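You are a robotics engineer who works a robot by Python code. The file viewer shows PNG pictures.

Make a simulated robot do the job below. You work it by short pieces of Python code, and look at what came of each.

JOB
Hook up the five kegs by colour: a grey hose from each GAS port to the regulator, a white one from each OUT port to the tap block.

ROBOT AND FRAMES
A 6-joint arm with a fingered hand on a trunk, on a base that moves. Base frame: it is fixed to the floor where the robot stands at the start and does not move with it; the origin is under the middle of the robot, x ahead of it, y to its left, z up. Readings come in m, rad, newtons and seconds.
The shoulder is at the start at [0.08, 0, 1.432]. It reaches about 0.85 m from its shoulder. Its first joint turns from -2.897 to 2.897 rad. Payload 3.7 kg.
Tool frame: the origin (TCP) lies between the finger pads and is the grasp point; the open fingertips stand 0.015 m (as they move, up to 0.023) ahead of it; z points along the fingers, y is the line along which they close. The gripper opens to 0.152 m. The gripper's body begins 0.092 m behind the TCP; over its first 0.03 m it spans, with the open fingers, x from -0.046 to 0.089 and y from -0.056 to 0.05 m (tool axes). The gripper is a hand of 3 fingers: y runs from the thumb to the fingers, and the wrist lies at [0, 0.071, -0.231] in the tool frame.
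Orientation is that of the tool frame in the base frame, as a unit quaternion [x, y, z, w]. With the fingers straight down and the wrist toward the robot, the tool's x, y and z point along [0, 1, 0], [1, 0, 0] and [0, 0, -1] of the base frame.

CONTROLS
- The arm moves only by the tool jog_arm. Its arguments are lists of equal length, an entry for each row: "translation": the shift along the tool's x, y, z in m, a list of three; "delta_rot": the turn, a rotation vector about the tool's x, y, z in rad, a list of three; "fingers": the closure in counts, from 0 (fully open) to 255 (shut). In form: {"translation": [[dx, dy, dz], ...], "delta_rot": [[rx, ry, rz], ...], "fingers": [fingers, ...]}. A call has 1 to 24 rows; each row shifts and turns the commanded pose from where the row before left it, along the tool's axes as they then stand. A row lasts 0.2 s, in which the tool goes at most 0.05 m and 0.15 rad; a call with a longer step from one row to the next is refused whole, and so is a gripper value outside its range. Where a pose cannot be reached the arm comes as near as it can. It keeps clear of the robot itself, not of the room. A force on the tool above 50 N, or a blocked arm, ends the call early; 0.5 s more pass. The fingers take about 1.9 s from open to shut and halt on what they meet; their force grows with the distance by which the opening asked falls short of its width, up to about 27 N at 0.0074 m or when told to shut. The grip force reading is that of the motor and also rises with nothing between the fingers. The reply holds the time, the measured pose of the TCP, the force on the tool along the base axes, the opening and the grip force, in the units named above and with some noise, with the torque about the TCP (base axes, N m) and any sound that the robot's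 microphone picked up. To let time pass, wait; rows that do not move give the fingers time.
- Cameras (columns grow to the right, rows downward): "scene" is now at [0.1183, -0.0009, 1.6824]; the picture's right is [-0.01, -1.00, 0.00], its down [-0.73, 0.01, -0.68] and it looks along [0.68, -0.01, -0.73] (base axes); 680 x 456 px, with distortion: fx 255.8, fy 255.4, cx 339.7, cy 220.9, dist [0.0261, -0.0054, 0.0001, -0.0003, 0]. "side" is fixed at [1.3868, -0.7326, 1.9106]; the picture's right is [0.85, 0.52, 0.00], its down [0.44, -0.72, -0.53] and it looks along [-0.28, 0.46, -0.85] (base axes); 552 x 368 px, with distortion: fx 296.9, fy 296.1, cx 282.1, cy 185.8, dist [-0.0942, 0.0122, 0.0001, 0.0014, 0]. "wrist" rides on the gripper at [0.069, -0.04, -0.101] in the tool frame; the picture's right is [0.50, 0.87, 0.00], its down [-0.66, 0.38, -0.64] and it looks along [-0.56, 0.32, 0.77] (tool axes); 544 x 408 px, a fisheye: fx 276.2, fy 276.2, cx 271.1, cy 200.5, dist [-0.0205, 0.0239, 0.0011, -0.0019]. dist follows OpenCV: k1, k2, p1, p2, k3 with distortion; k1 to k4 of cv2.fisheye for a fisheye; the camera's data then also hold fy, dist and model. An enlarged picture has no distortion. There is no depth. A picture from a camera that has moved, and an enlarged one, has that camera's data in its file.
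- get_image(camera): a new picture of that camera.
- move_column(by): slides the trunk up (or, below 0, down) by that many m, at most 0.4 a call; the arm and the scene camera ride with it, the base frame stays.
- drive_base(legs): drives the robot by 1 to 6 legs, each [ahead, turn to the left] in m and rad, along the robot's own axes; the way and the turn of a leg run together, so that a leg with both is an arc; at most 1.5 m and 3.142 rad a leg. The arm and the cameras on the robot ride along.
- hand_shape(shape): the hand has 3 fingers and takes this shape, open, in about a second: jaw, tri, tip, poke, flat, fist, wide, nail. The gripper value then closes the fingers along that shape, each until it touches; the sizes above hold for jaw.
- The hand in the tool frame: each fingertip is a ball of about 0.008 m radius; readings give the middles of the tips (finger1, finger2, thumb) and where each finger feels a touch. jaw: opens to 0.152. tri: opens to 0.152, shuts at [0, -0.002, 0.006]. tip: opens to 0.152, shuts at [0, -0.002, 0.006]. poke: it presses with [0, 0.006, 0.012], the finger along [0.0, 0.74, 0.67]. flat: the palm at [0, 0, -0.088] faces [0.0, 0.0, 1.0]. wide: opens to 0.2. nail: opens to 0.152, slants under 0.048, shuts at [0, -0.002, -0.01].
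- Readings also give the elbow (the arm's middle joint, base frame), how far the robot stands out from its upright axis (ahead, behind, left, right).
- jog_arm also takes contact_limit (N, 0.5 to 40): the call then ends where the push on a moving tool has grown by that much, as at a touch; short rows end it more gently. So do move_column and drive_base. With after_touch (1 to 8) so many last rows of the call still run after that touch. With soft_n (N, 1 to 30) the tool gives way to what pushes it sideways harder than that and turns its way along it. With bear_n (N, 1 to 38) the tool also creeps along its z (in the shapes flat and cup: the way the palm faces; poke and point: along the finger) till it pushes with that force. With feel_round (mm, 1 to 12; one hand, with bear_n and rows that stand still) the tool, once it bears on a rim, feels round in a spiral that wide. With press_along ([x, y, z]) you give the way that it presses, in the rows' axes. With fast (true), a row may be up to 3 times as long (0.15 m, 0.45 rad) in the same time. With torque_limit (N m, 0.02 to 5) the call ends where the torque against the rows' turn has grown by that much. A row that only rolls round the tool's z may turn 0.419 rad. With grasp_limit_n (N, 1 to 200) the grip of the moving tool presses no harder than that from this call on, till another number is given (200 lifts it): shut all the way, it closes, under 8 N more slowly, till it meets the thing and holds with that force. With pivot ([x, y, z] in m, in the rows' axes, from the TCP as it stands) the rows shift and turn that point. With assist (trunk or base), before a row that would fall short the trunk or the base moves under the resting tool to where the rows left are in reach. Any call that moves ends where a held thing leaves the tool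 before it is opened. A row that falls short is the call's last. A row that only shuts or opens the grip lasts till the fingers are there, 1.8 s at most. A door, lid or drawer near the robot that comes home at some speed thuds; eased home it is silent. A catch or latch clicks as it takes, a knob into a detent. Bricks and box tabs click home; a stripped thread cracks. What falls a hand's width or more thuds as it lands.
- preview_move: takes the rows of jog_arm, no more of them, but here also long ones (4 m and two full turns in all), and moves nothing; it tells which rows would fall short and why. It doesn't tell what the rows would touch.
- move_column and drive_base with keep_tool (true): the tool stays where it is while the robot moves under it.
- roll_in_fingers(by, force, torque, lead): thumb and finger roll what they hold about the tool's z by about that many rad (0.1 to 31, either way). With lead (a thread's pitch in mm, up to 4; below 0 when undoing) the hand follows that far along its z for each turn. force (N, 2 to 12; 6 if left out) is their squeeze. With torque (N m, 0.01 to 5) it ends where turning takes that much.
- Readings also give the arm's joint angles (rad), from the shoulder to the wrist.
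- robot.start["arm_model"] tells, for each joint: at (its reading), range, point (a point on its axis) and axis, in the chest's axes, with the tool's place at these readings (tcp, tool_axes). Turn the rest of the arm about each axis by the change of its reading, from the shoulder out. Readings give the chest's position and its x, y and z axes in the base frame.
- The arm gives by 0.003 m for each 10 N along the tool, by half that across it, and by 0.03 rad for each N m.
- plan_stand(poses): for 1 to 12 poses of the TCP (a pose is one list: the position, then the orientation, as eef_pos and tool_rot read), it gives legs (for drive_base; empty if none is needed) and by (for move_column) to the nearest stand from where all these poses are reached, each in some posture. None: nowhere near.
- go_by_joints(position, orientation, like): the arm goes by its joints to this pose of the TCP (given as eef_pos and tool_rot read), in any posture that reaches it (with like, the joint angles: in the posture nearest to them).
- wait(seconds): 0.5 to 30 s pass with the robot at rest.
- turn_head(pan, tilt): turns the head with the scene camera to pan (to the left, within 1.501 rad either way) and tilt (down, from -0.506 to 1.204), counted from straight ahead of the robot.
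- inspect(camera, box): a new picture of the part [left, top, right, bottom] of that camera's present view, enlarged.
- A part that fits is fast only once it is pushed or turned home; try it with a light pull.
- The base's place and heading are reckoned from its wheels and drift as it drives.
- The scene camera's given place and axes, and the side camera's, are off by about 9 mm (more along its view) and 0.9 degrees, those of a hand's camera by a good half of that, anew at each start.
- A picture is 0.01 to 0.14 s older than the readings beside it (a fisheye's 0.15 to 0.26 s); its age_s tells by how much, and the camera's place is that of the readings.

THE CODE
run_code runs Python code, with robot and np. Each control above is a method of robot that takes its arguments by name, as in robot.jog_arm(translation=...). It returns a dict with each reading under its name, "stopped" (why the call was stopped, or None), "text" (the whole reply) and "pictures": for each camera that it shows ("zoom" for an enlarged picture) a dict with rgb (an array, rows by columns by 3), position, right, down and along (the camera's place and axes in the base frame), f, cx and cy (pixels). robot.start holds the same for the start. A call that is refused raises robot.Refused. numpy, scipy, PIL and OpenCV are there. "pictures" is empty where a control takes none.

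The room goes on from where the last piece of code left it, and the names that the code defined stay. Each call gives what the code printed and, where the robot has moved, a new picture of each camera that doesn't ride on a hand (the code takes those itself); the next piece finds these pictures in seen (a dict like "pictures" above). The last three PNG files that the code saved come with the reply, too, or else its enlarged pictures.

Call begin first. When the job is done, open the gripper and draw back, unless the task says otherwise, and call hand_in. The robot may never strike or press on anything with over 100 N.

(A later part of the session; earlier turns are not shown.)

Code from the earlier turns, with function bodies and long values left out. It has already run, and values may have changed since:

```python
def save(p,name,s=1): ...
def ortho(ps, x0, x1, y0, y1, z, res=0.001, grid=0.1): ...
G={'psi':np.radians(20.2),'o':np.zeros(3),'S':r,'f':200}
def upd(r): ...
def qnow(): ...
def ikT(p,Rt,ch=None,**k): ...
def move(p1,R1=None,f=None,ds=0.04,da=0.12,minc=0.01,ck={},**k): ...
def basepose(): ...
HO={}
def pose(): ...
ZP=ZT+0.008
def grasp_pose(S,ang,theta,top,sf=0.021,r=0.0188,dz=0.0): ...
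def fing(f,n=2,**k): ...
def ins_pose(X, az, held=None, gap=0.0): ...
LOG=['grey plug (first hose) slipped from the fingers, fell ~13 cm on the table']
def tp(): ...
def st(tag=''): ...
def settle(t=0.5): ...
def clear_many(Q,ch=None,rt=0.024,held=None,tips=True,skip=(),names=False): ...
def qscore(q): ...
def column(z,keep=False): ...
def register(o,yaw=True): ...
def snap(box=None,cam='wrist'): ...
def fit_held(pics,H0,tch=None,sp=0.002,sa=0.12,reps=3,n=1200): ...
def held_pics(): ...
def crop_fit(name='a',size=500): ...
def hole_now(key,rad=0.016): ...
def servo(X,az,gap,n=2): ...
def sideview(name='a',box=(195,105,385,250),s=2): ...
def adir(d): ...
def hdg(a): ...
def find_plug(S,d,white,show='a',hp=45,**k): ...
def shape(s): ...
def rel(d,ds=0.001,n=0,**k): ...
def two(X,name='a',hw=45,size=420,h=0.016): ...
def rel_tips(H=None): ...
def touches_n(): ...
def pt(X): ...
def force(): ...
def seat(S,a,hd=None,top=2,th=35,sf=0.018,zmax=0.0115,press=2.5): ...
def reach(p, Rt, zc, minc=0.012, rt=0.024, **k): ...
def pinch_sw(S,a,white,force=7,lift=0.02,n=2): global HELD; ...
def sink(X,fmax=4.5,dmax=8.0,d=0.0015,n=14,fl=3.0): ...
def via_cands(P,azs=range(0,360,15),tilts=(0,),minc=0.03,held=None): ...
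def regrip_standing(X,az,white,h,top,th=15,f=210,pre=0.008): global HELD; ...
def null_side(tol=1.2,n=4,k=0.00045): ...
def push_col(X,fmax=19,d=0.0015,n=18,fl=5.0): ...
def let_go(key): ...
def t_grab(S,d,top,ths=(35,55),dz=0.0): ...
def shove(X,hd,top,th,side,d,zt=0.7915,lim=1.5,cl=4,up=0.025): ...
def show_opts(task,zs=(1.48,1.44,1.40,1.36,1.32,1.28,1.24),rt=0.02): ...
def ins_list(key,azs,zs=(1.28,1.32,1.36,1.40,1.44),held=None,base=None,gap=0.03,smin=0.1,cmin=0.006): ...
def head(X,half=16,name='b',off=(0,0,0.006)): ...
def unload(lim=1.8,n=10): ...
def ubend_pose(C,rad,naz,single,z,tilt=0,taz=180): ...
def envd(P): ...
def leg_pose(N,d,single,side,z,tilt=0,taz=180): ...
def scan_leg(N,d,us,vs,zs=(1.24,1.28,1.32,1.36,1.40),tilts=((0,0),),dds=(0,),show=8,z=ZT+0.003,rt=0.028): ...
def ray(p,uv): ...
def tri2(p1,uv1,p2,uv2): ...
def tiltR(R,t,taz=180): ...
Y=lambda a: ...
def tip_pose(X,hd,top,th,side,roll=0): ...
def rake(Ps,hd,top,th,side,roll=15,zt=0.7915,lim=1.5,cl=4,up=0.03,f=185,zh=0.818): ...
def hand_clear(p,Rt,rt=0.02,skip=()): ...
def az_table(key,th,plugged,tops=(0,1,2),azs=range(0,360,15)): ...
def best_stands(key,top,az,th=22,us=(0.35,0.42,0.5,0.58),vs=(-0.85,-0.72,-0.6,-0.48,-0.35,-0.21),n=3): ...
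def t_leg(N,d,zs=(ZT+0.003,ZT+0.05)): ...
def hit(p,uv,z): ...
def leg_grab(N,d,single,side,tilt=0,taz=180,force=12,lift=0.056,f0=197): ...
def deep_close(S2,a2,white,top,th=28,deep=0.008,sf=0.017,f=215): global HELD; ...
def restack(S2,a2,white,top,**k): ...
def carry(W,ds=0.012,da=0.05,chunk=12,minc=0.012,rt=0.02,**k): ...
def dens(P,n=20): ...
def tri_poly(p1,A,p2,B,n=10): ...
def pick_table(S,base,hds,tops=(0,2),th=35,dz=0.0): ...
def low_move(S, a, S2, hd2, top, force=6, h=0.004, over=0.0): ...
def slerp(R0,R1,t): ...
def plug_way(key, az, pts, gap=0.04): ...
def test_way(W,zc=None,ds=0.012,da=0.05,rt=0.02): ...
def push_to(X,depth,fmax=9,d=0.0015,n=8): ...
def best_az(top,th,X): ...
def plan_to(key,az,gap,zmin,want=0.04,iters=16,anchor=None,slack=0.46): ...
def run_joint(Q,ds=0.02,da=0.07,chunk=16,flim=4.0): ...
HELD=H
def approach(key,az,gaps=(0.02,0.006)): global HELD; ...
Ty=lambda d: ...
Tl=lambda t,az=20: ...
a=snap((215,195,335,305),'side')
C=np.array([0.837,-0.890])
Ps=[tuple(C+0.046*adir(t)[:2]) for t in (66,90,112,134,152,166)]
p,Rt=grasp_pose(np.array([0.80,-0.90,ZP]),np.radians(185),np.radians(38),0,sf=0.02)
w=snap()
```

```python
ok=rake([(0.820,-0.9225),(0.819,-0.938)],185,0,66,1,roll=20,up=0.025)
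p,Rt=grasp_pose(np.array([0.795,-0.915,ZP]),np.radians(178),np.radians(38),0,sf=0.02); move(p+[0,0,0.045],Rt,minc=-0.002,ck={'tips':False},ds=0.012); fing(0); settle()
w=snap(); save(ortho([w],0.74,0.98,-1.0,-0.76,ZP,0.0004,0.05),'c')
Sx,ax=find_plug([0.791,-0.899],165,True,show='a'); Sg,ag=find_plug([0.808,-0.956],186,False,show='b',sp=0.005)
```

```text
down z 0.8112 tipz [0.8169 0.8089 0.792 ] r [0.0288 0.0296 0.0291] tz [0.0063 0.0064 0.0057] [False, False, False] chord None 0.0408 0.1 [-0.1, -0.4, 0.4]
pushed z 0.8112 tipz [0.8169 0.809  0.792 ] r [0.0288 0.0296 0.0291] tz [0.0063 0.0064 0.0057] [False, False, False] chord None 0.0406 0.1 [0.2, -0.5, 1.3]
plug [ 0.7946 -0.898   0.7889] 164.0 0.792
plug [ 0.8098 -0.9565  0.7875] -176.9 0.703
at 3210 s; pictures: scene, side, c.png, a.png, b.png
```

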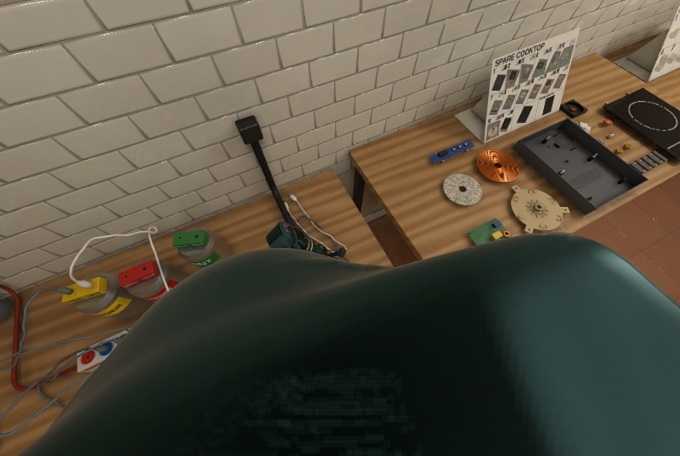

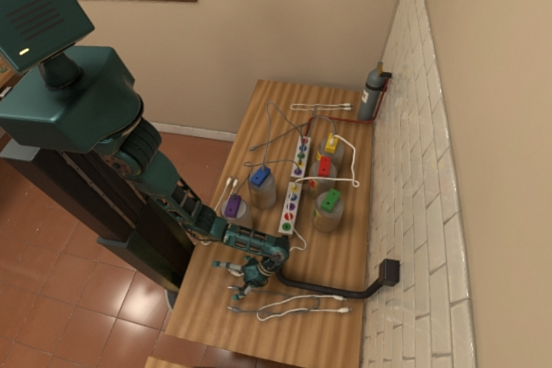

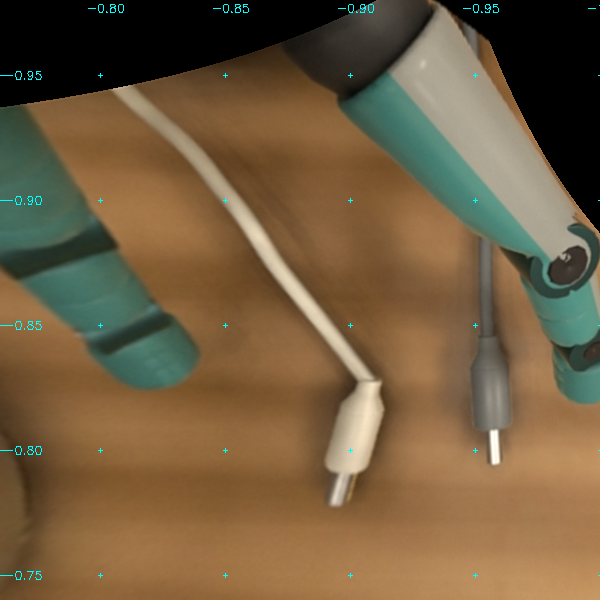

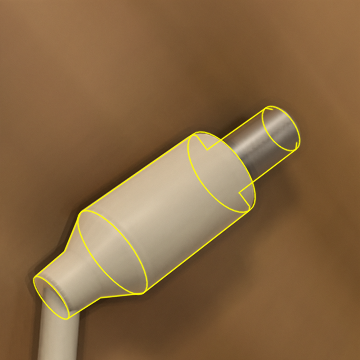

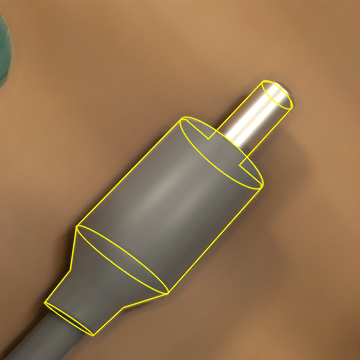

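```python
fing(203); column(1.42); settle()
p,Rt=grasp_pose(Sx,np.radians(hdg(ax)),np.radians(35),0); p2,R2=grasp_pose(Sg,np.radians(hdg(ag)),np.radians(29),0,dz=0.0076)
show_opts([(0,[(p,Rt),(p2,R2)])],zs=(1.42,1.41,1.40))
if seat(Sx,ax,top=0,sf=0.018,zmax=0.012):
    pinch_sw(Sx,ax,True,force=6,lift=0.021,n=1)
    if touches_n()>=2:
        restack(Sg,ag,True,0,th=29,deep=0.008,sf=0.019)
        if touches_n()>=2: H=fit_held(held_pics()[:1],HELD,tp(),sa=0.25); rel_tips(H); HELD=H; crop_fit('b')
```

```text
0 1.42 0.14 (0.0095, 'table', 'f2m') [ 0.18  0.25  0.9  -0.53 -1.75 -2.2 ] [ 0.15  0.37  0.65 -0.7  -1.58 -2.41]
0 1.41 0.21 (0.0095, 'table', 'f2m') [ 0.18  0.23  0.98 -0.54 -1.8  -2.23] [ 0.15  0.34  0.77 -0.7  -1.64 -2.46]
0 1.4 0.16 (0.0095, 'table', 'f2m') [ 0.18  0.21  1.05 -0.54 -1.84 -2.26] [ 0.15  0.31  0.86 -0.7  -1.69 -2.5 ]
208 z 0.8053 tipz [0.8201 0.7931 0.7922] r [0.0221 0.022  0.0222] tz [0.006  0.0056 0.0056] [False, False, True] chord None 0.0277 0.0 [0.6, 0.1, 1.1]
219 z 0.8038 tipz [0.8154 0.7913 0.7931] r [0.0183 0.0194 0.0176] tz [0.006  0.0075 0.0062] [False, False, True] chord None 0.0198 0.0 [-0.2, 0.3, 3.1]
pinched z 0.8023 tipz [0.801  0.7923 0.7919] r [0.0038 0.0172 0.0164] tz [0.0076 0.0059 0.0057] [True, True, True] chord 59.5 0.0095 6.4 [-0.7, -0.5, 5.5]
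STOPPED stopped in row 4: the held thing left the tool; the commande
lifted z 0.8102 tipz [0.8114 0.8015 0.8023] r [0.0059 0.0104 0.0098] tz [0.0064 0.0078 0.0073] [False, False, False] chord None 0.0 1.7 [-0.5, -0.1, -1.2]
held [-5.3 -6.4 22.2] [0.445 0.295 0.846] th 32.3 score 0.421 off []
tips (behind shoulder, left, up) mm [[6.0, -3.3, 19.9], [10.4, -12.5, 9.6], [11.1, 5.2, 10.7]]
at 3227 s; pictures: scene, side, a.png
```

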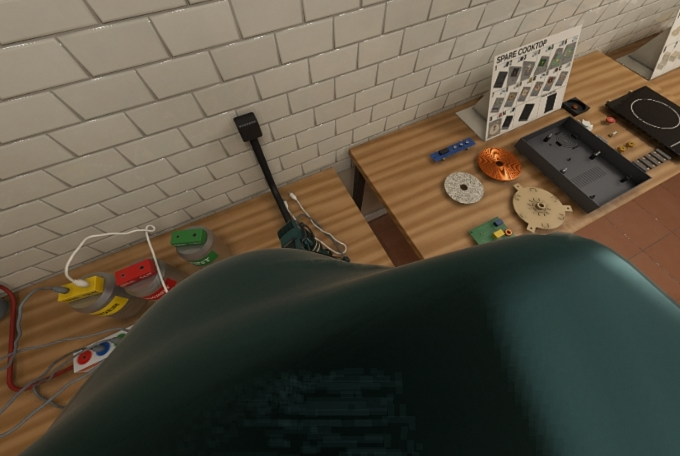

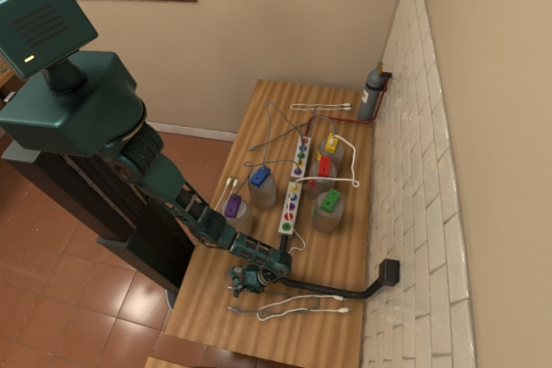

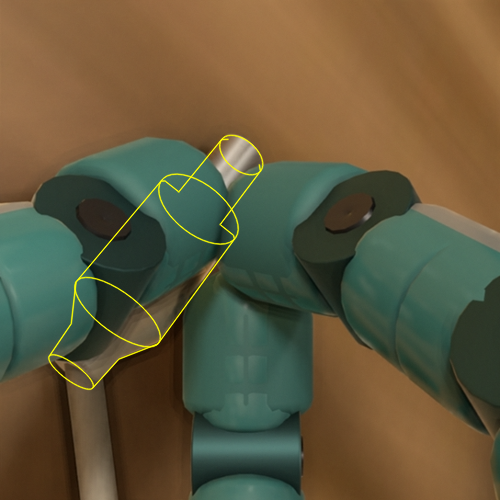

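```python
LOG.append('white W3 swivel slid out of a pinch at <1 cm height')
fing(200); rel([0,0,0.04],0.008); fing(0); settle()
w=snap(); save(ortho([w],0.74,0.98,-1.0,-0.76,ZP,0.0004,0.05),'c')
Sx,ax=find_plug([0.794,-0.898],165,True,show='a'); Sg,ag=find_plug([0.808,-0.956],183,False,show='b',sp=0.005)
```

```text
plug [ 0.7936 -0.9006  0.7888] 164.2 0.806
plug [ 0.8104 -0.9576  0.7879] -177.4 0.663
at 3232 s; pictures: scene, side, c.png, a.png, b.png
```

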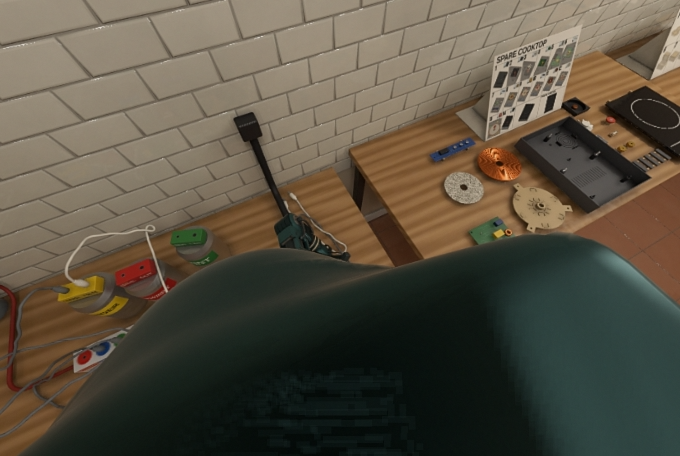

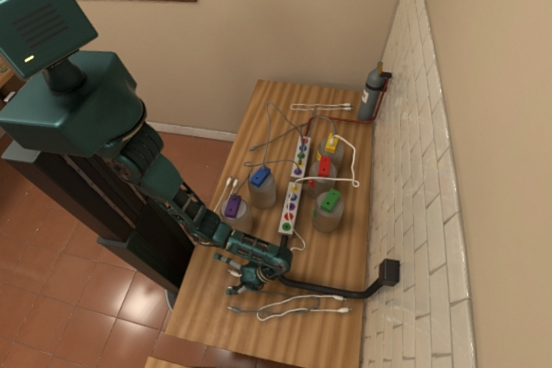

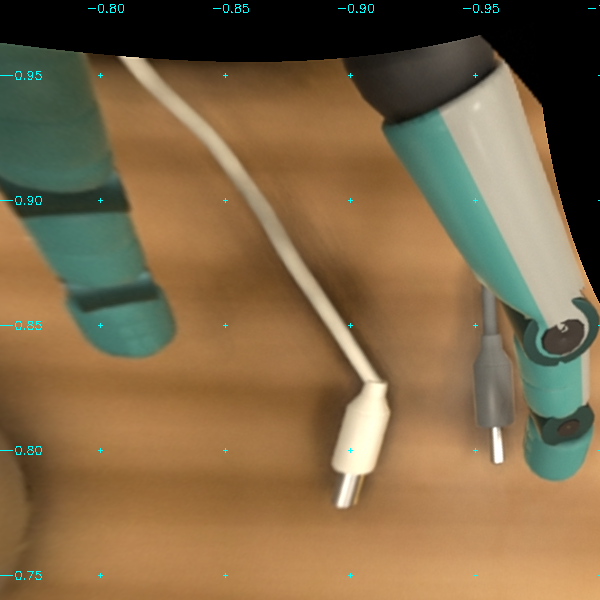

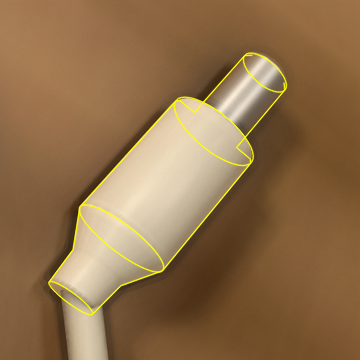

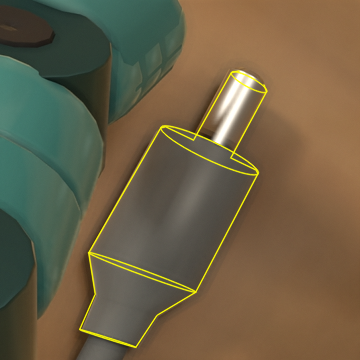

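```python
ok=rake([(0.826,-0.928),(0.827,-0.903)],185,0,62,1,roll=22,up=0.025)
p,Rt=grasp_pose(np.array([0.795,-0.905,ZP]),np.radians(183),np.radians(38),0,sf=0.02); move(p+[0,0,0.04],Rt,minc=-0.002,ck={'tips':False},ds=0.012); fing(60); settle()
w=snap(); save(ortho([w],0.74,0.98,-1.0,-0.76,ZP,0.0004,0.05),'c')
Sx,ax=find_plug([0.794,-0.895],185,True,show='a',sa=0.25)
```

```text
down z 0.8117 tipz [0.8189 0.8097 0.7915] r [0.028  0.0283 0.0296] tz [0.0061 0.0061 0.005 ] [False, False, False] chord None 0.0415 0.1 [0.0, -0.4, 0.3]
pushed z 0.8115 tipz [0.8188 0.8095 0.7913] r [0.028  0.0283 0.0296] tz [0.0061 0.0061 0.005 ] [False, False, False] chord None 0.0415 0.0 [0.0, -0.2, 0.0]
plug [ 0.7869 -0.9037  0.7878] -157.8 0.761
at 3249 s; pictures: scene, side, c.png, a.png
```

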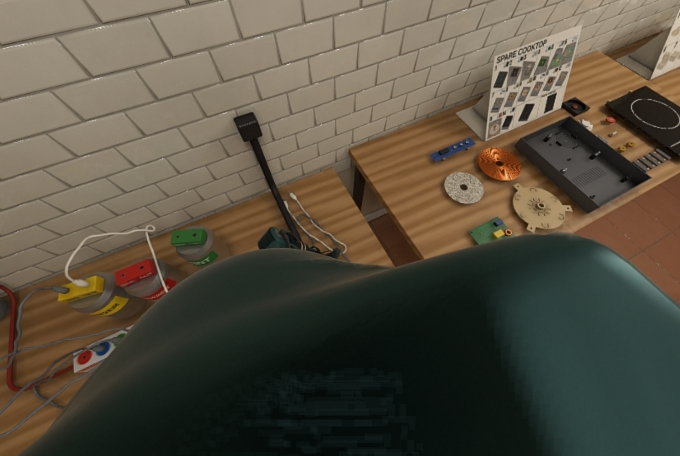

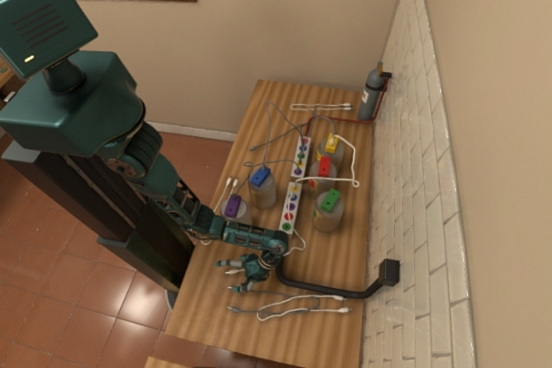

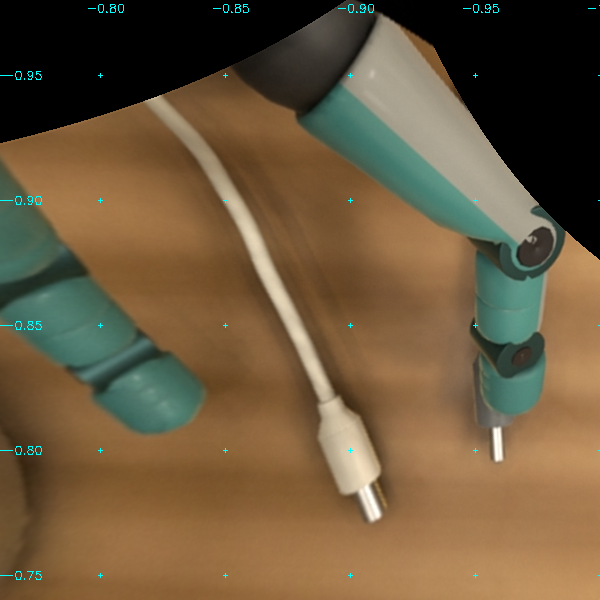

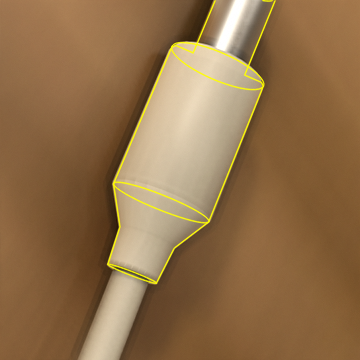

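```python
def pair_ok(Sx,ax,Sg,ag,top,th=29):
    p,Rt=grasp_pose(Sx,np.radians(hdg(ax)),np.radians(35),top); p2,R2=grasp_pose(Sg,np.radians(hdg(ag)),np.radians(th),top,dz=0.0076)
    Q=[[q for q in ikT(*x) if q[4]<0] for x in ((p,Rt),(p+[0,0,0.025],Rt),(p2+[0,0,0.02],R2),(p2,R2))]
    if not all(Q): print('unreachable'); return False
    Q=np.array([q[0] for q in Q]); c=clear_many(Q,rt=0.02,tips=False,names=True,skip=('table',)); s=min(qscore(q) for q in Q); print('pair',round(s,2),c,Q[0].round(2),Q[-1].round(2)); return s>0.03 and c[0]>0.003 and Q[:,1].min()>-0.32
def pick_on_ridge(Sx,ax,Sg,ag,white,top,adv=0.0,zmax=0.0115):
    global HELD
    if not pair_ok(Sx,ax,Sg,ag,top): return False
    if not seat(Sx,ax,top=top,sf=0.018,zmax=zmax): return False
    pinch_sw(Sx,ax,white,force=6,lift=0.021,n=1)
    if touches_n()<2: return False
    restack(Sg+ag*adv,ag,white,top,th=29,deep=0.008,sf=0.019)
    if touches_n()<2: return False
    H=fit_held(held_pics()[:1],HELD,tp(),sa=0.25); rel_tips(H); HELD=H; crop_fit('b'); return True
ok=pick_on_ridge(Sx,ax,Sg,ag,True,0)
```

```text
pair 0.12 (0.0231, 'kegP', 'elbow', 0) [-0.19  0.07  1.15 -0.68 -1.65 -2.47] [ 0.16  0.39  0.62 -0.69 -1.57 -2.4 ]
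208 z 0.8018 tipz [0.8168 0.7895 0.7895] r [0.0224 0.0221 0.0224] tz [0.0058 0.0058 0.0061] [False, False, True] chord None 0.0282 0.1 [0.3, 0.1, 1.3]
219 z 0.7996 tipz [0.8095 0.7893 0.789 ] r [0.0156 0.0167 0.017 ] tz [0.0049 0.0065 0.0064] [False, True, True] chord 26.8 0.0179 0.2 [0.1, -1.7, 3.4]
pinched z 0.7983 tipz [0.8024 0.7885 0.79  ] r [0.0066 0.0168 0.0141] tz [0.0022 0.0057 0.005 ] [False, True, True] chord 17.9 0.0162 5.6 [-0.7, 0.5, 3.8]
lifted z 0.8187 tipz [0.8229 0.809  0.8104] r [0.0066 0.0168 0.0141] tz [0.0022 0.0057 0.005 ] [False, True, True] chord 15.6 0.0162 6.1 [0.0, -0.7, -0.3]
held [ 2.   0.8 23.3] [0.529 0.271 0.804] th 36.5 score 0.55 off []
tips (behind shoulder, left, up) mm [[14.3, 0.8, 16.1], [20.5, -14.5, 2.7], [19.5, 12.8, 3.6]]
over twin z 0.8181 tipz [0.8222 0.8083 0.8099] r [0.0066 0.0168 0.0141] tz [0.0022 0.0057 0.005 ] [False, True, True] chord 15.3 0.0162 6.1 [0.0, 0.6, -0.3]
open z 0.816 tipz [0.8276 0.8044 0.8055] r [0.0181 0.0197 0.0191] tz [0.005  0.0058 0.0054] [False, False, False] chord None 0.0239 0.1 [-0.7, -0.3, 0.0]
low z 0.8076 tipz [0.8219 0.7961 0.7969] r [0.0195 0.0197 0.0191] tz [0.0056 0.0058 0.0054] [False, False, False] chord None 0.0248 0.0 [0.0, 0.5, -0.3]
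10 N z 0.8074 tipz [0.8158 0.7985 0.7978] r [0.013  0.014  0.0161] tz [0.006  0.0054 0.0056] [True, True, True] chord 14.4 0.0148 6.5 [0.4, 0.4, 0.7]
up z 0.8199 tipz [0.8273 0.8114 0.8102] r [0.0113 0.0141 0.0161] tz [0.0049 0.0061 0.0056] [True, True, True] chord 13.7 0.0145 7.0 [-0.1, -0.5, 0.3]
held [-3.4 -0.2 15.6] [-0.281  0.014  0.96 ] th 16.4 score 0.337 off []
tips (behind shoulder, left, up) mm [[13.8, -0.3, 11.3], [6.6, -12.4, -5.0], [10.7, 13.7, -7.7]]
at 3270 s; pictures: scene, side, a.png, b.png
```

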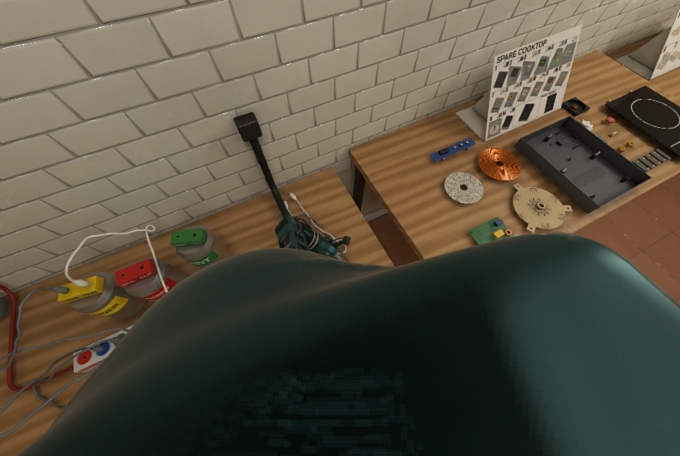

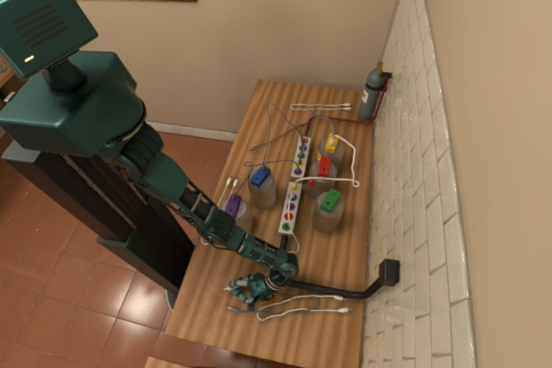

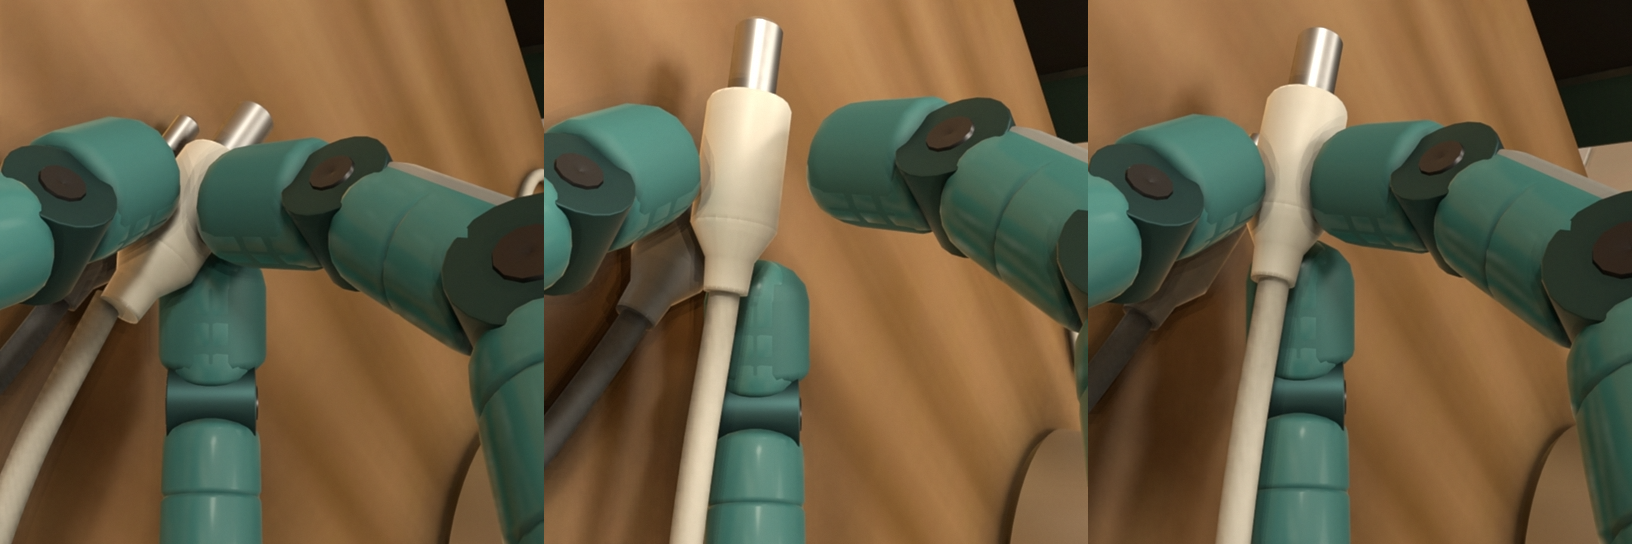

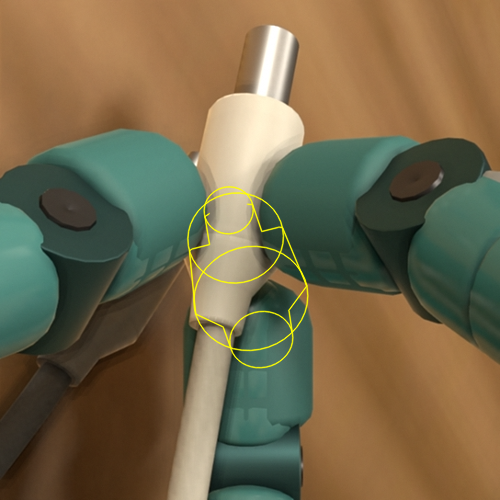

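```python
HELD={'S':np.array([0.013,-0.008,0.018]),'a':np.array([0.62,-0.15,0.77])/np.linalg.norm([0.62,-0.15,0.77]),'white':True}
H=fit_held(held_pics()[:1],HELD,tp(),sp=0.003,sa=0.15); rel_tips(H); HELD=H; crop_fit('b'); ims=[]
for F in (14,200):
    fing(255,4,grasp_limit_n=F); st('%d'%F); 
    if touches_n()<2: break
    H=fit_held(held_pics()[:1],HELD,tp(),sa=0.15); rel_tips(H); HELD=H; ims.append(snap([185,85,385,285])['rgb'])
settle(3.0); st('wait'); ims.append(snap([185,85,385,285])['rgb'])
if touches_n()>=2: H=fit_held(held_pics()[:1],HELD,tp(),sa=0.15); rel_tips(H); HELD=H
save(np.hstack(ims),'a')
```

```text
held [12.5 -5.3 26. ] [ 0.541 -0.116  0.833] th 33.6 score 0.567 off []
tips (behind shoulder, left, up) mm [[20.4, -1.3, 12.6], [31.2, -13.2, -1.9], [22.4, 11.3, -7.6]]
14 z 0.8199 tipz [0.8273 0.812  0.8108] r [0.0113 0.0134 0.0146] tz [0.0049 0.0044 0.0059] [True, True, True] chord 13.1 0.0149 9.9 [0.2, 0.1, 0.0]
held [12.2 -5.1 25.8] [ 0.525 -0.108  0.844] th 32.4 score 0.612 off []
tips (behind shoulder, left, up) mm [[20.1, -1.7, 12.3], [31.8, -12.2, -1.9], [22.0, 9.8, -6.8]]
200 z 0.8199 tipz [0.8255 0.8119 0.811 ] r [0.0095 0.0126 0.0153] tz [0.0053 0.0051 0.0058] [True, True, True] chord 13.6 0.0149 19.1 [-0.1, 0.7, 0.2]
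held [10.7 -5.  26.7] [ 0.493 -0.102  0.864] th 30.2 score 0.587 off []
tips (behind shoulder, left, up) mm [[20.5, -0.8, 11.3], [30.5, -11.5, -1.7], [21.8, 11.3, -5.9]]
wait z 0.8199 tipz [0.8255 0.8119 0.811 ] r [0.0095 0.0126 0.0153] tz [0.0053 0.0051 0.0058] [True, True, True] chord 14.2 0.0149 18.6 [0.1, 0.8, -0.6]
held [10.6 -5.  26.8] [ 0.491 -0.103  0.865] th 30.1 score 0.598 off []
tips (behind shoulder, left, up) mm [[20.6, -0.8, 11.3], [30.5, -11.4, -1.7], [21.9, 11.4, -5.8]]
at 3274 s; pictures: scene, side, b.png, a.png
```

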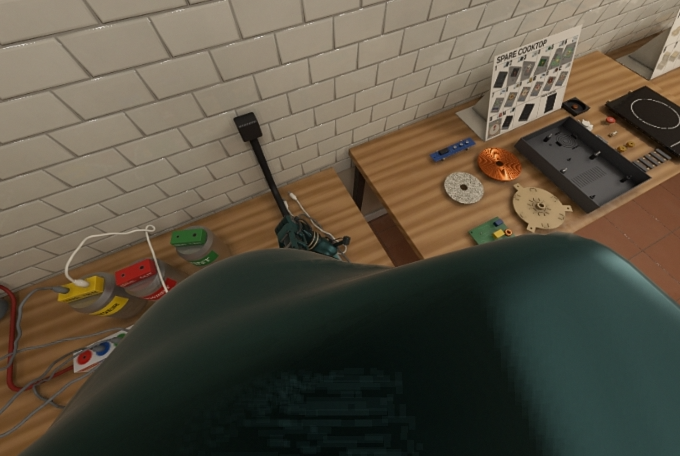

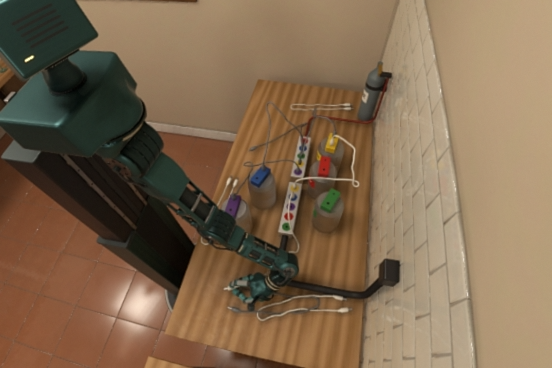

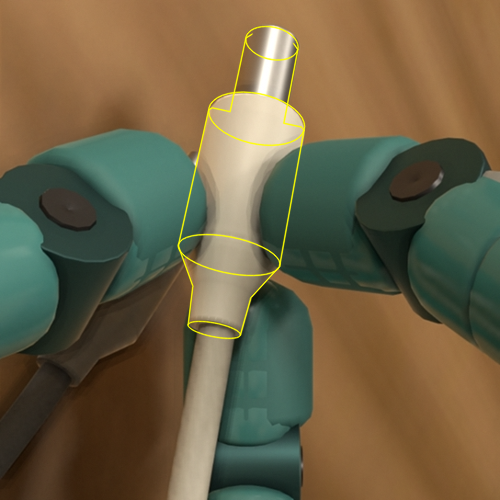

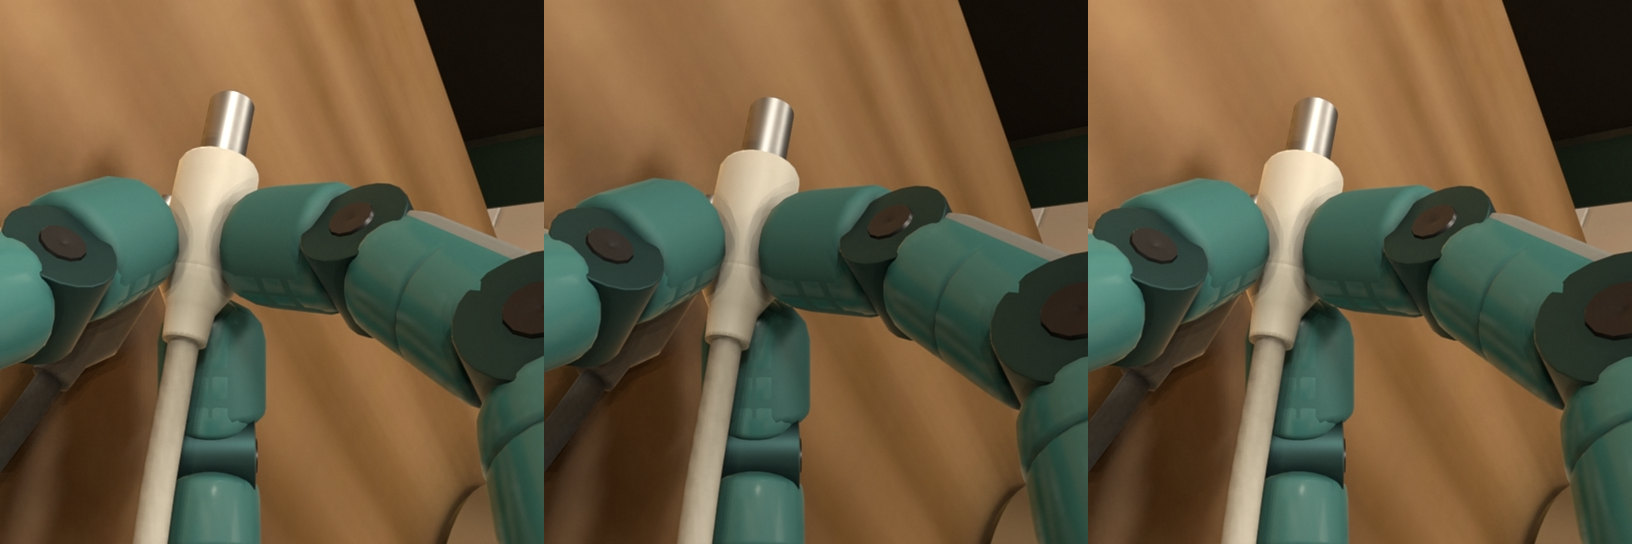

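```python
G['target']='Bo'; G['canopy']=False; b=basepose(); print(b)
for u in (b[0],0.50,0.44):
    print('u',u); ins_list('Bo',range(195,300,15),zs=(1.40,1.44,1.48),held=HELD,base=(u,b[1]),gap=0.05)
```

```text
[ 0.56866889 -0.83964481  0.02557575]
u 0.568668885044616
255 (0.12, 1.48, (0.035, 'plugPg', 'f1k1'), [-1.09, -0.26, 2.29, -0.59, -1.54, -1.52])
270 (0.11, 1.48, (0.027, 'plugPg', 'f1k1'), [-0.92, -0.28, 2.31, -0.35, -1.35, -1.87])
285 (0.13, 1.48, (0.0273, 'self', 'elbow'), [-0.75, -0.25, 2.28, -0.06, -1.28, -2.26])
u 0.5
240 (0.22, 1.48, (0.0329, 'plugPg', 'cam'), [-0.96, -0.11, 2.16, -0.65, -1.62, -1.44])
255 (0.24, 1.48, (0.035, 'plugPg', 'f1k1'), [-0.83, -0.14, 2.19, -0.45, -1.43, -1.74])
255 (0.14, 1.44, (0.035, 'plugPg', 'f1k1'), [-0.83, -0.09, 2.3, -0.45, -1.58, -1.81])
270 (0.24, 1.48, (0.027, 'plugPg', 'f1k1'), [-0.69, -0.14, 2.18, -0.2, -1.32, -2.08])
270 (0.15, 1.44, (0.027, 'plugPg', 'f1k1'), [-0.69, -0.08, 2.3, -0.19, -1.48, -2.12])
285 (0.29, 1.48, (0.0317, 'plugPg', 'f1k1'), [-0.57, -0.09, 2.14, 0.07, -1.3, -2.43])
285 (0.2, 1.44, (0.0317, 'plugPg', 'f1k1'), [-0.57, -0.04, 2.25, 0.07, -1.46, -2.42])
u 0.44
225 (0.15, 1.48, (0.0292, 'plugPg', 'cam'), [-0.89, 0.04, 1.99, -0.72, -1.71, -1.3])
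240 (0.32, 1.48, (0.0329, 'plugPg', 'cam'), [-0.79, -0.0, 2.04, -0.57, -1.52, -1.56])
240 (0.18, 1.44, (0.0329, 'plugPg', 'cam'), [-0.79, 0.05, 2.15, -0.57, -1.66, -1.65])
255 (0.37, 1.48, (0.035, 'plugPg', 'f1k1'), [-0.67, -0.02, 2.06, -0.36, -1.37, -1.87])
255 (0.28, 1.44, (0.035, 'plugPg', 'f1k1'), [-0.67, 0.03, 2.17, -0.35, -1.52, -1.92])
270 (0.4, 1.48, (0.027, 'plugPg', 'f1k1'), [-0.55, 0.01, 2.03, -0.11, -1.29, -2.2])
270 (0.31, 1.44, (0.027, 'plugPg', 'f1k1'), [-0.55, 0.05, 2.14, -0.1, -1.45, -2.22])
285 (0.47, 1.48, (0.0317, 'plugPg', 'f1k1'), [-0.46, 0.06, 1.97, 0.15, -1.29, -2.53])
285 (0.38, 1.44, (0.0317, 'plugPg', 'f1k1'), [-0.46, 0.11, 2.08, 0.14, -1.44, -2.51])
at 3274 s; pictures: none, as the robot has not moved
```

```python
column(1.48); settle()
p0,R0=pose(); p1,R1=ins_pose(HO['Bo'],np.radians(262),gap=0.05)
W=[(np.array([0.87,-0.92,0.92])-slerp(R0,R1,0.3)@HELD['S'],slerp(R0,R1,0.3)),(np.array([0.97,-0.86,0.97])-slerp(R0,R1,0.6)@HELD['S'],slerp(R0,R1,0.6))]
if test_way(W) and carry(W,ds=0.016,da=0.06):
    r=upd(robot.drive_base(legs=[[-0.10,0]])); print(r['stopped'],basepose().round(3)); settle(); st()
    H=fit_held(held_pics()[:1],HELD,tp(),sa=0.1); rel_tips(H); HELD=H
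    W=plug_way('Bo',262,[((0.90,-0.80,1.02),0.5),((0.89,-0.68,1.05),0.9)],gap=0.05); test_way(W)
sideview('a',(215,135,365,305),1)
```

```text
21 (0.0834, 'table', 'ttip', 0) min [ 0.1   0.15  0.92 -0.67 -1.81 -2.7 ] max [ 0.15  0.29  1.83 -0.16 -1.68 -2.51] end [ 0.1   0.2   1.83 -0.16 -1.77 -2.68]
16 (0.0849, 'table', 'ttip', 0) ([[0.11, 0.15, 1.61, -0.42, -1.81, -2.7], [0.1, 0.2, 1.83, -0.16, -1.77, -2.68]], 'q2min', np.float64(0.15))
carried z 0.996 tipz [0.9937 0.9937 0.9847] r [0.0102 0.0126 0.0153] tz [0.0048 0.0051 0.0058] [True, True, True] chord 13.9 0.0148 18.7 [-0.4, -0.3, -0.5]
None [ 0.473 -0.841  0.024]
 z 0.9962 tipz [0.9939 0.9939 0.9842] r [0.0102 0.0126 0.0153] tz [0.0048 0.0051 0.0065] [True, True, True] chord 13.2 0.0136 18.9 [0.3, 0.1, -0.2]
held [10.2 -4.5 27.3] [ 0.481 -0.068  0.874] th 29.1 score 0.599 off []
tips (behind shoulder, left, up) mm [[21.1, -1.3, 12.6], [30.4, -11.7, -1.3], [22.6, 10.6, -6.4]]
28 (0.0392, 'plugBg', 'pin', 27) min [-0.67 -0.01  1.87 -0.28 -1.77 -2.67] max [ 0.1   0.2   2.28  0.03 -1.52 -2.08] end [-0.67 -0.01  2.27 -0.28 -1.52 -2.08]
at 3283 s; pictures: scene, side, a.png
```

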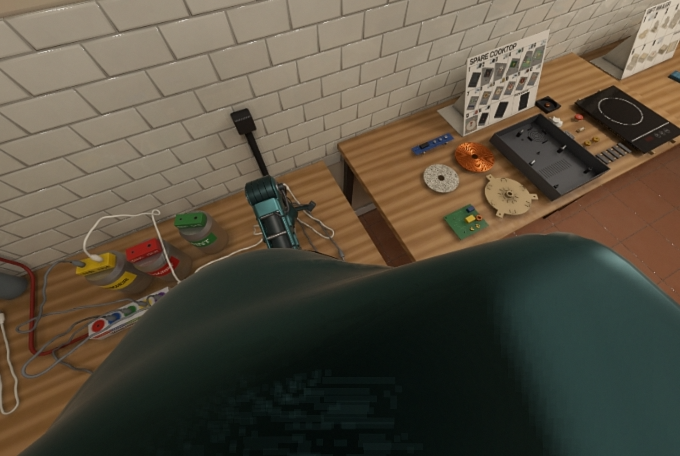

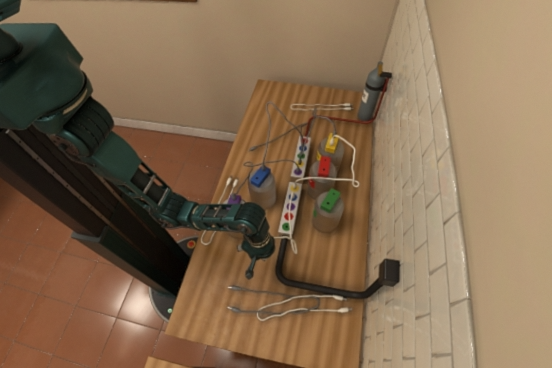

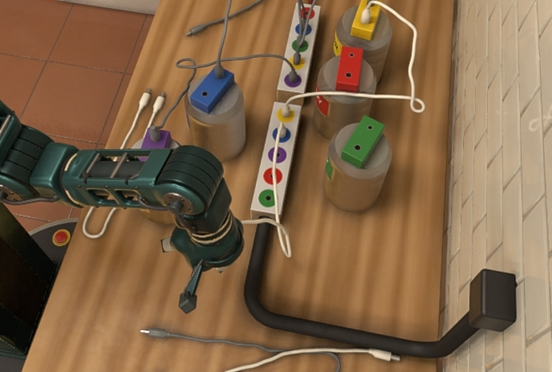

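```python
ok=carry(W,ds=0.014,da=0.06)
if ok:
    X=hole_now('Bo')
    H=fit_held(held_pics(),HELD,tp(),sa=0.1); rel_tips(H); HELD=H; crop_fit('b')
save(snap(),'a'); sideview('c',(215,135,365,305),1)
```

```text
24 (0.0594, 'plugBg', 'ttip', 23) ([[-0.18, 0.08, 2.23, 0.01, -1.64, -2.44], [-0.67, -0.01, 2.27, -0.28, -1.52, -2.08]], 'q2min', np.float64(-0.01))
carried z 1.0689 tipz [1.0629 1.0701 1.0633] r [0.0091 0.0125 0.0148] tz [0.003  0.0052 0.0054] [True, True, True] chord 13.7 0.0142 18.6 [-0.2, 0.5, -1.3]
hole Bo [-0.3 -0.7] r 5.07
held [ 8.9 -4.3 27.8] [ 0.456 -0.051  0.888] th 27.3 score 0.48 off [ 0.8 -0.5]
tips (behind shoulder, left, up) mm [[23.0, -0.7, 12.9], [29.7, -11.3, -1.3], [23.7, 10.8, -5.0]]
at 3290 s; pictures: scene, side, b.png, a.png, c.png
```

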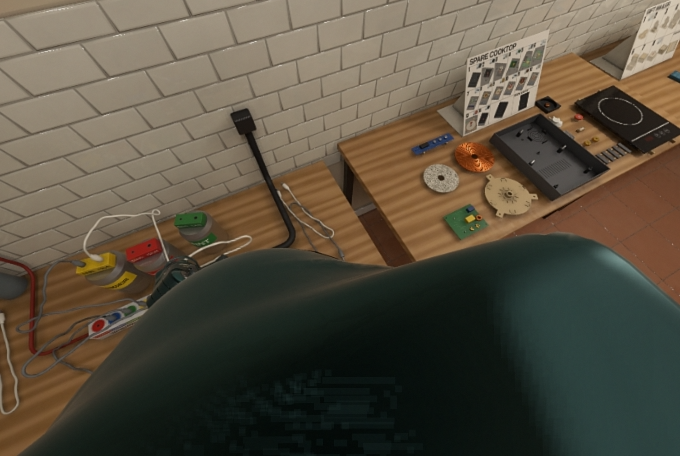

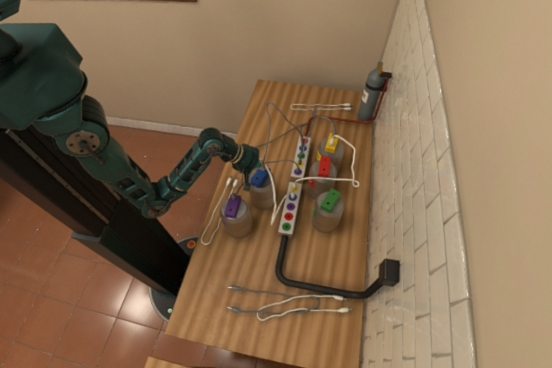

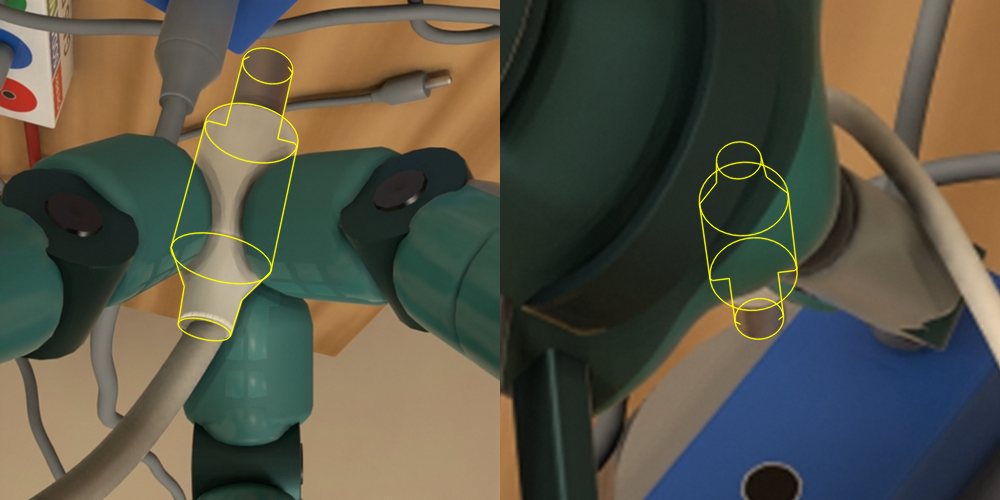

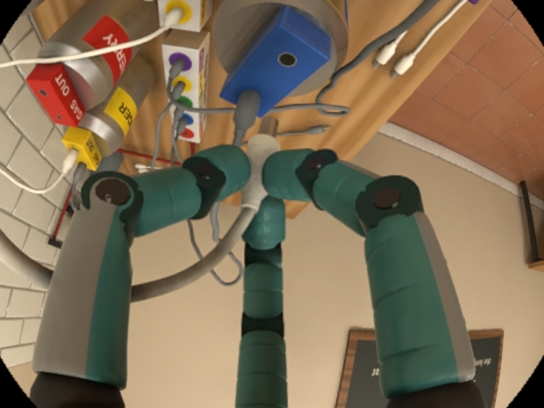

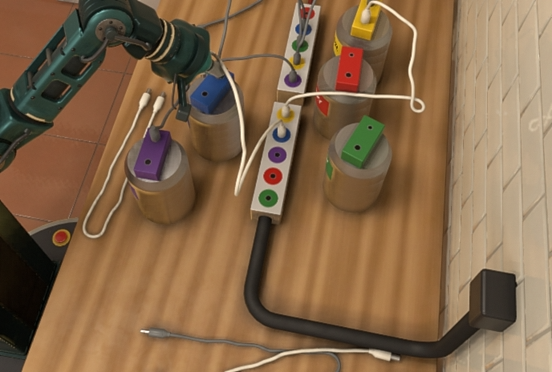

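```python
register({'Bo':X}); X=HO['Bo']
approach('Bo',262,gaps=(0.015,0.003)); st()
```

```text
registered 1 shift [-0.3 -0.7] yaw 0.0 res 0.0
held [ 8.8 -4.3 27.8] [ 0.446 -0.053  0.894] th 26.7 score 0.483 off [ 1.1 -1. ]
held [ 7.9 -3.8 28.8] [ 0.437 -0.046  0.898] th 26.1 score 0.453 off [0.  0.3]
hole not seen
tips (behind shoulder, left, up) mm [[23.6, -0.0, 13.4], [29.9, -10.7, -0.9], [24.2, 11.5, -4.5]]
[-0.7  1.5  2. ]
 z 1.0214 tipz [1.0155 1.022  1.0159] r [0.0091 0.0125 0.0148] tz [0.003  0.0052 0.0054] [True, True, True] chord 13.6 0.0142 18.5 [0.5, -0.4, -0.6]
at 3295 s; pictures: scene, side, a.png
```

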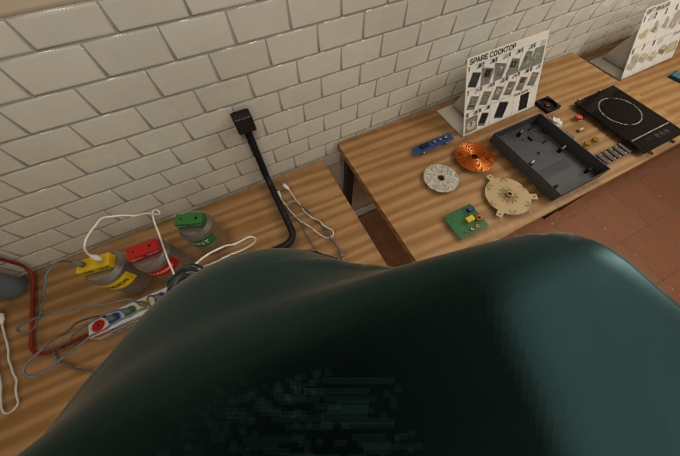

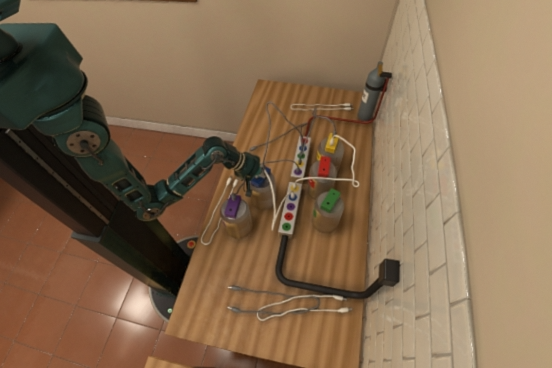

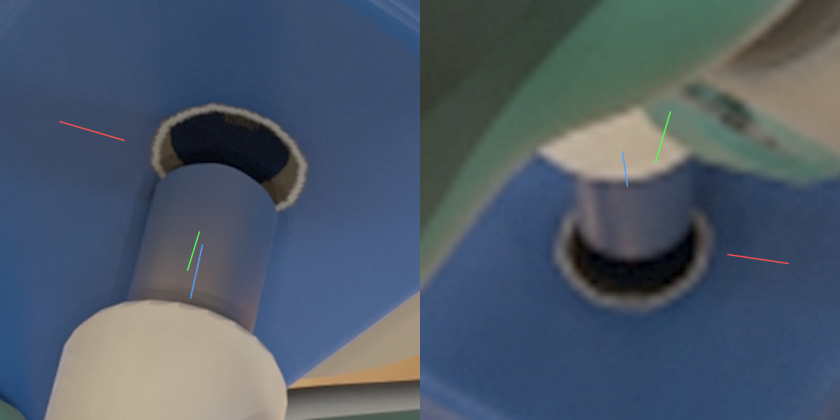

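```python
servo(X+[-0.0005,0.0002,0],262,0.002); print(pt(X)); z,F=sink(X,dmax=8.0); two(X,'a'); st()
if z<-4.0:
    sn=push_col(X,fmax=17,fl=4.0); st(); two(X,'b')
```

```text
[-0.4  0.   1.7]
[(0.2, -0.7, 0.8), (-0.8, -0.4, 0.7), (-2.2, -0.6, 0.7), (-3.5, 1.2, 1.1), (-4.5, 2.6, 0.8), (-5.4, 3.5, 1.7), (-7.1, 2.9, 1.9), (-8.6, 2.4, 1.8)]
 z 1.0108 tipz [1.0048 1.0112 1.0056] r [0.0081 0.0125 0.0148] tz [0.0037 0.0052 0.0054] [True, True, True] chord 14.0 0.0141 27.2 [0.1, -1.2, 2.3]
['heard: snap']
[(-9.9, 3.4, 0.9), (-10.3, 4.9, 1.6), (-10.1, 6.7, 1.6), (-12.2, 8.6, 0.6), (-12.1, 9.8, 0.7), (-12.9, 11.6, 1.8), (-13.1, 12.6, 1.8), (-16.5, 9.7, 1.0, 'SNAP'), (-16.5, 12.0, 0.8)]
 z 1.0028 tipz [0.998  1.0033 0.9975] r [0.0074 0.0125 0.0148] tz [0.0024 0.0052 0.0054] [True, True, True] chord 13.2 0.0145 26.7 [-1.0, -0.8, 10.9]
at 3319 s; pictures: scene, side, a.png, b.png
```

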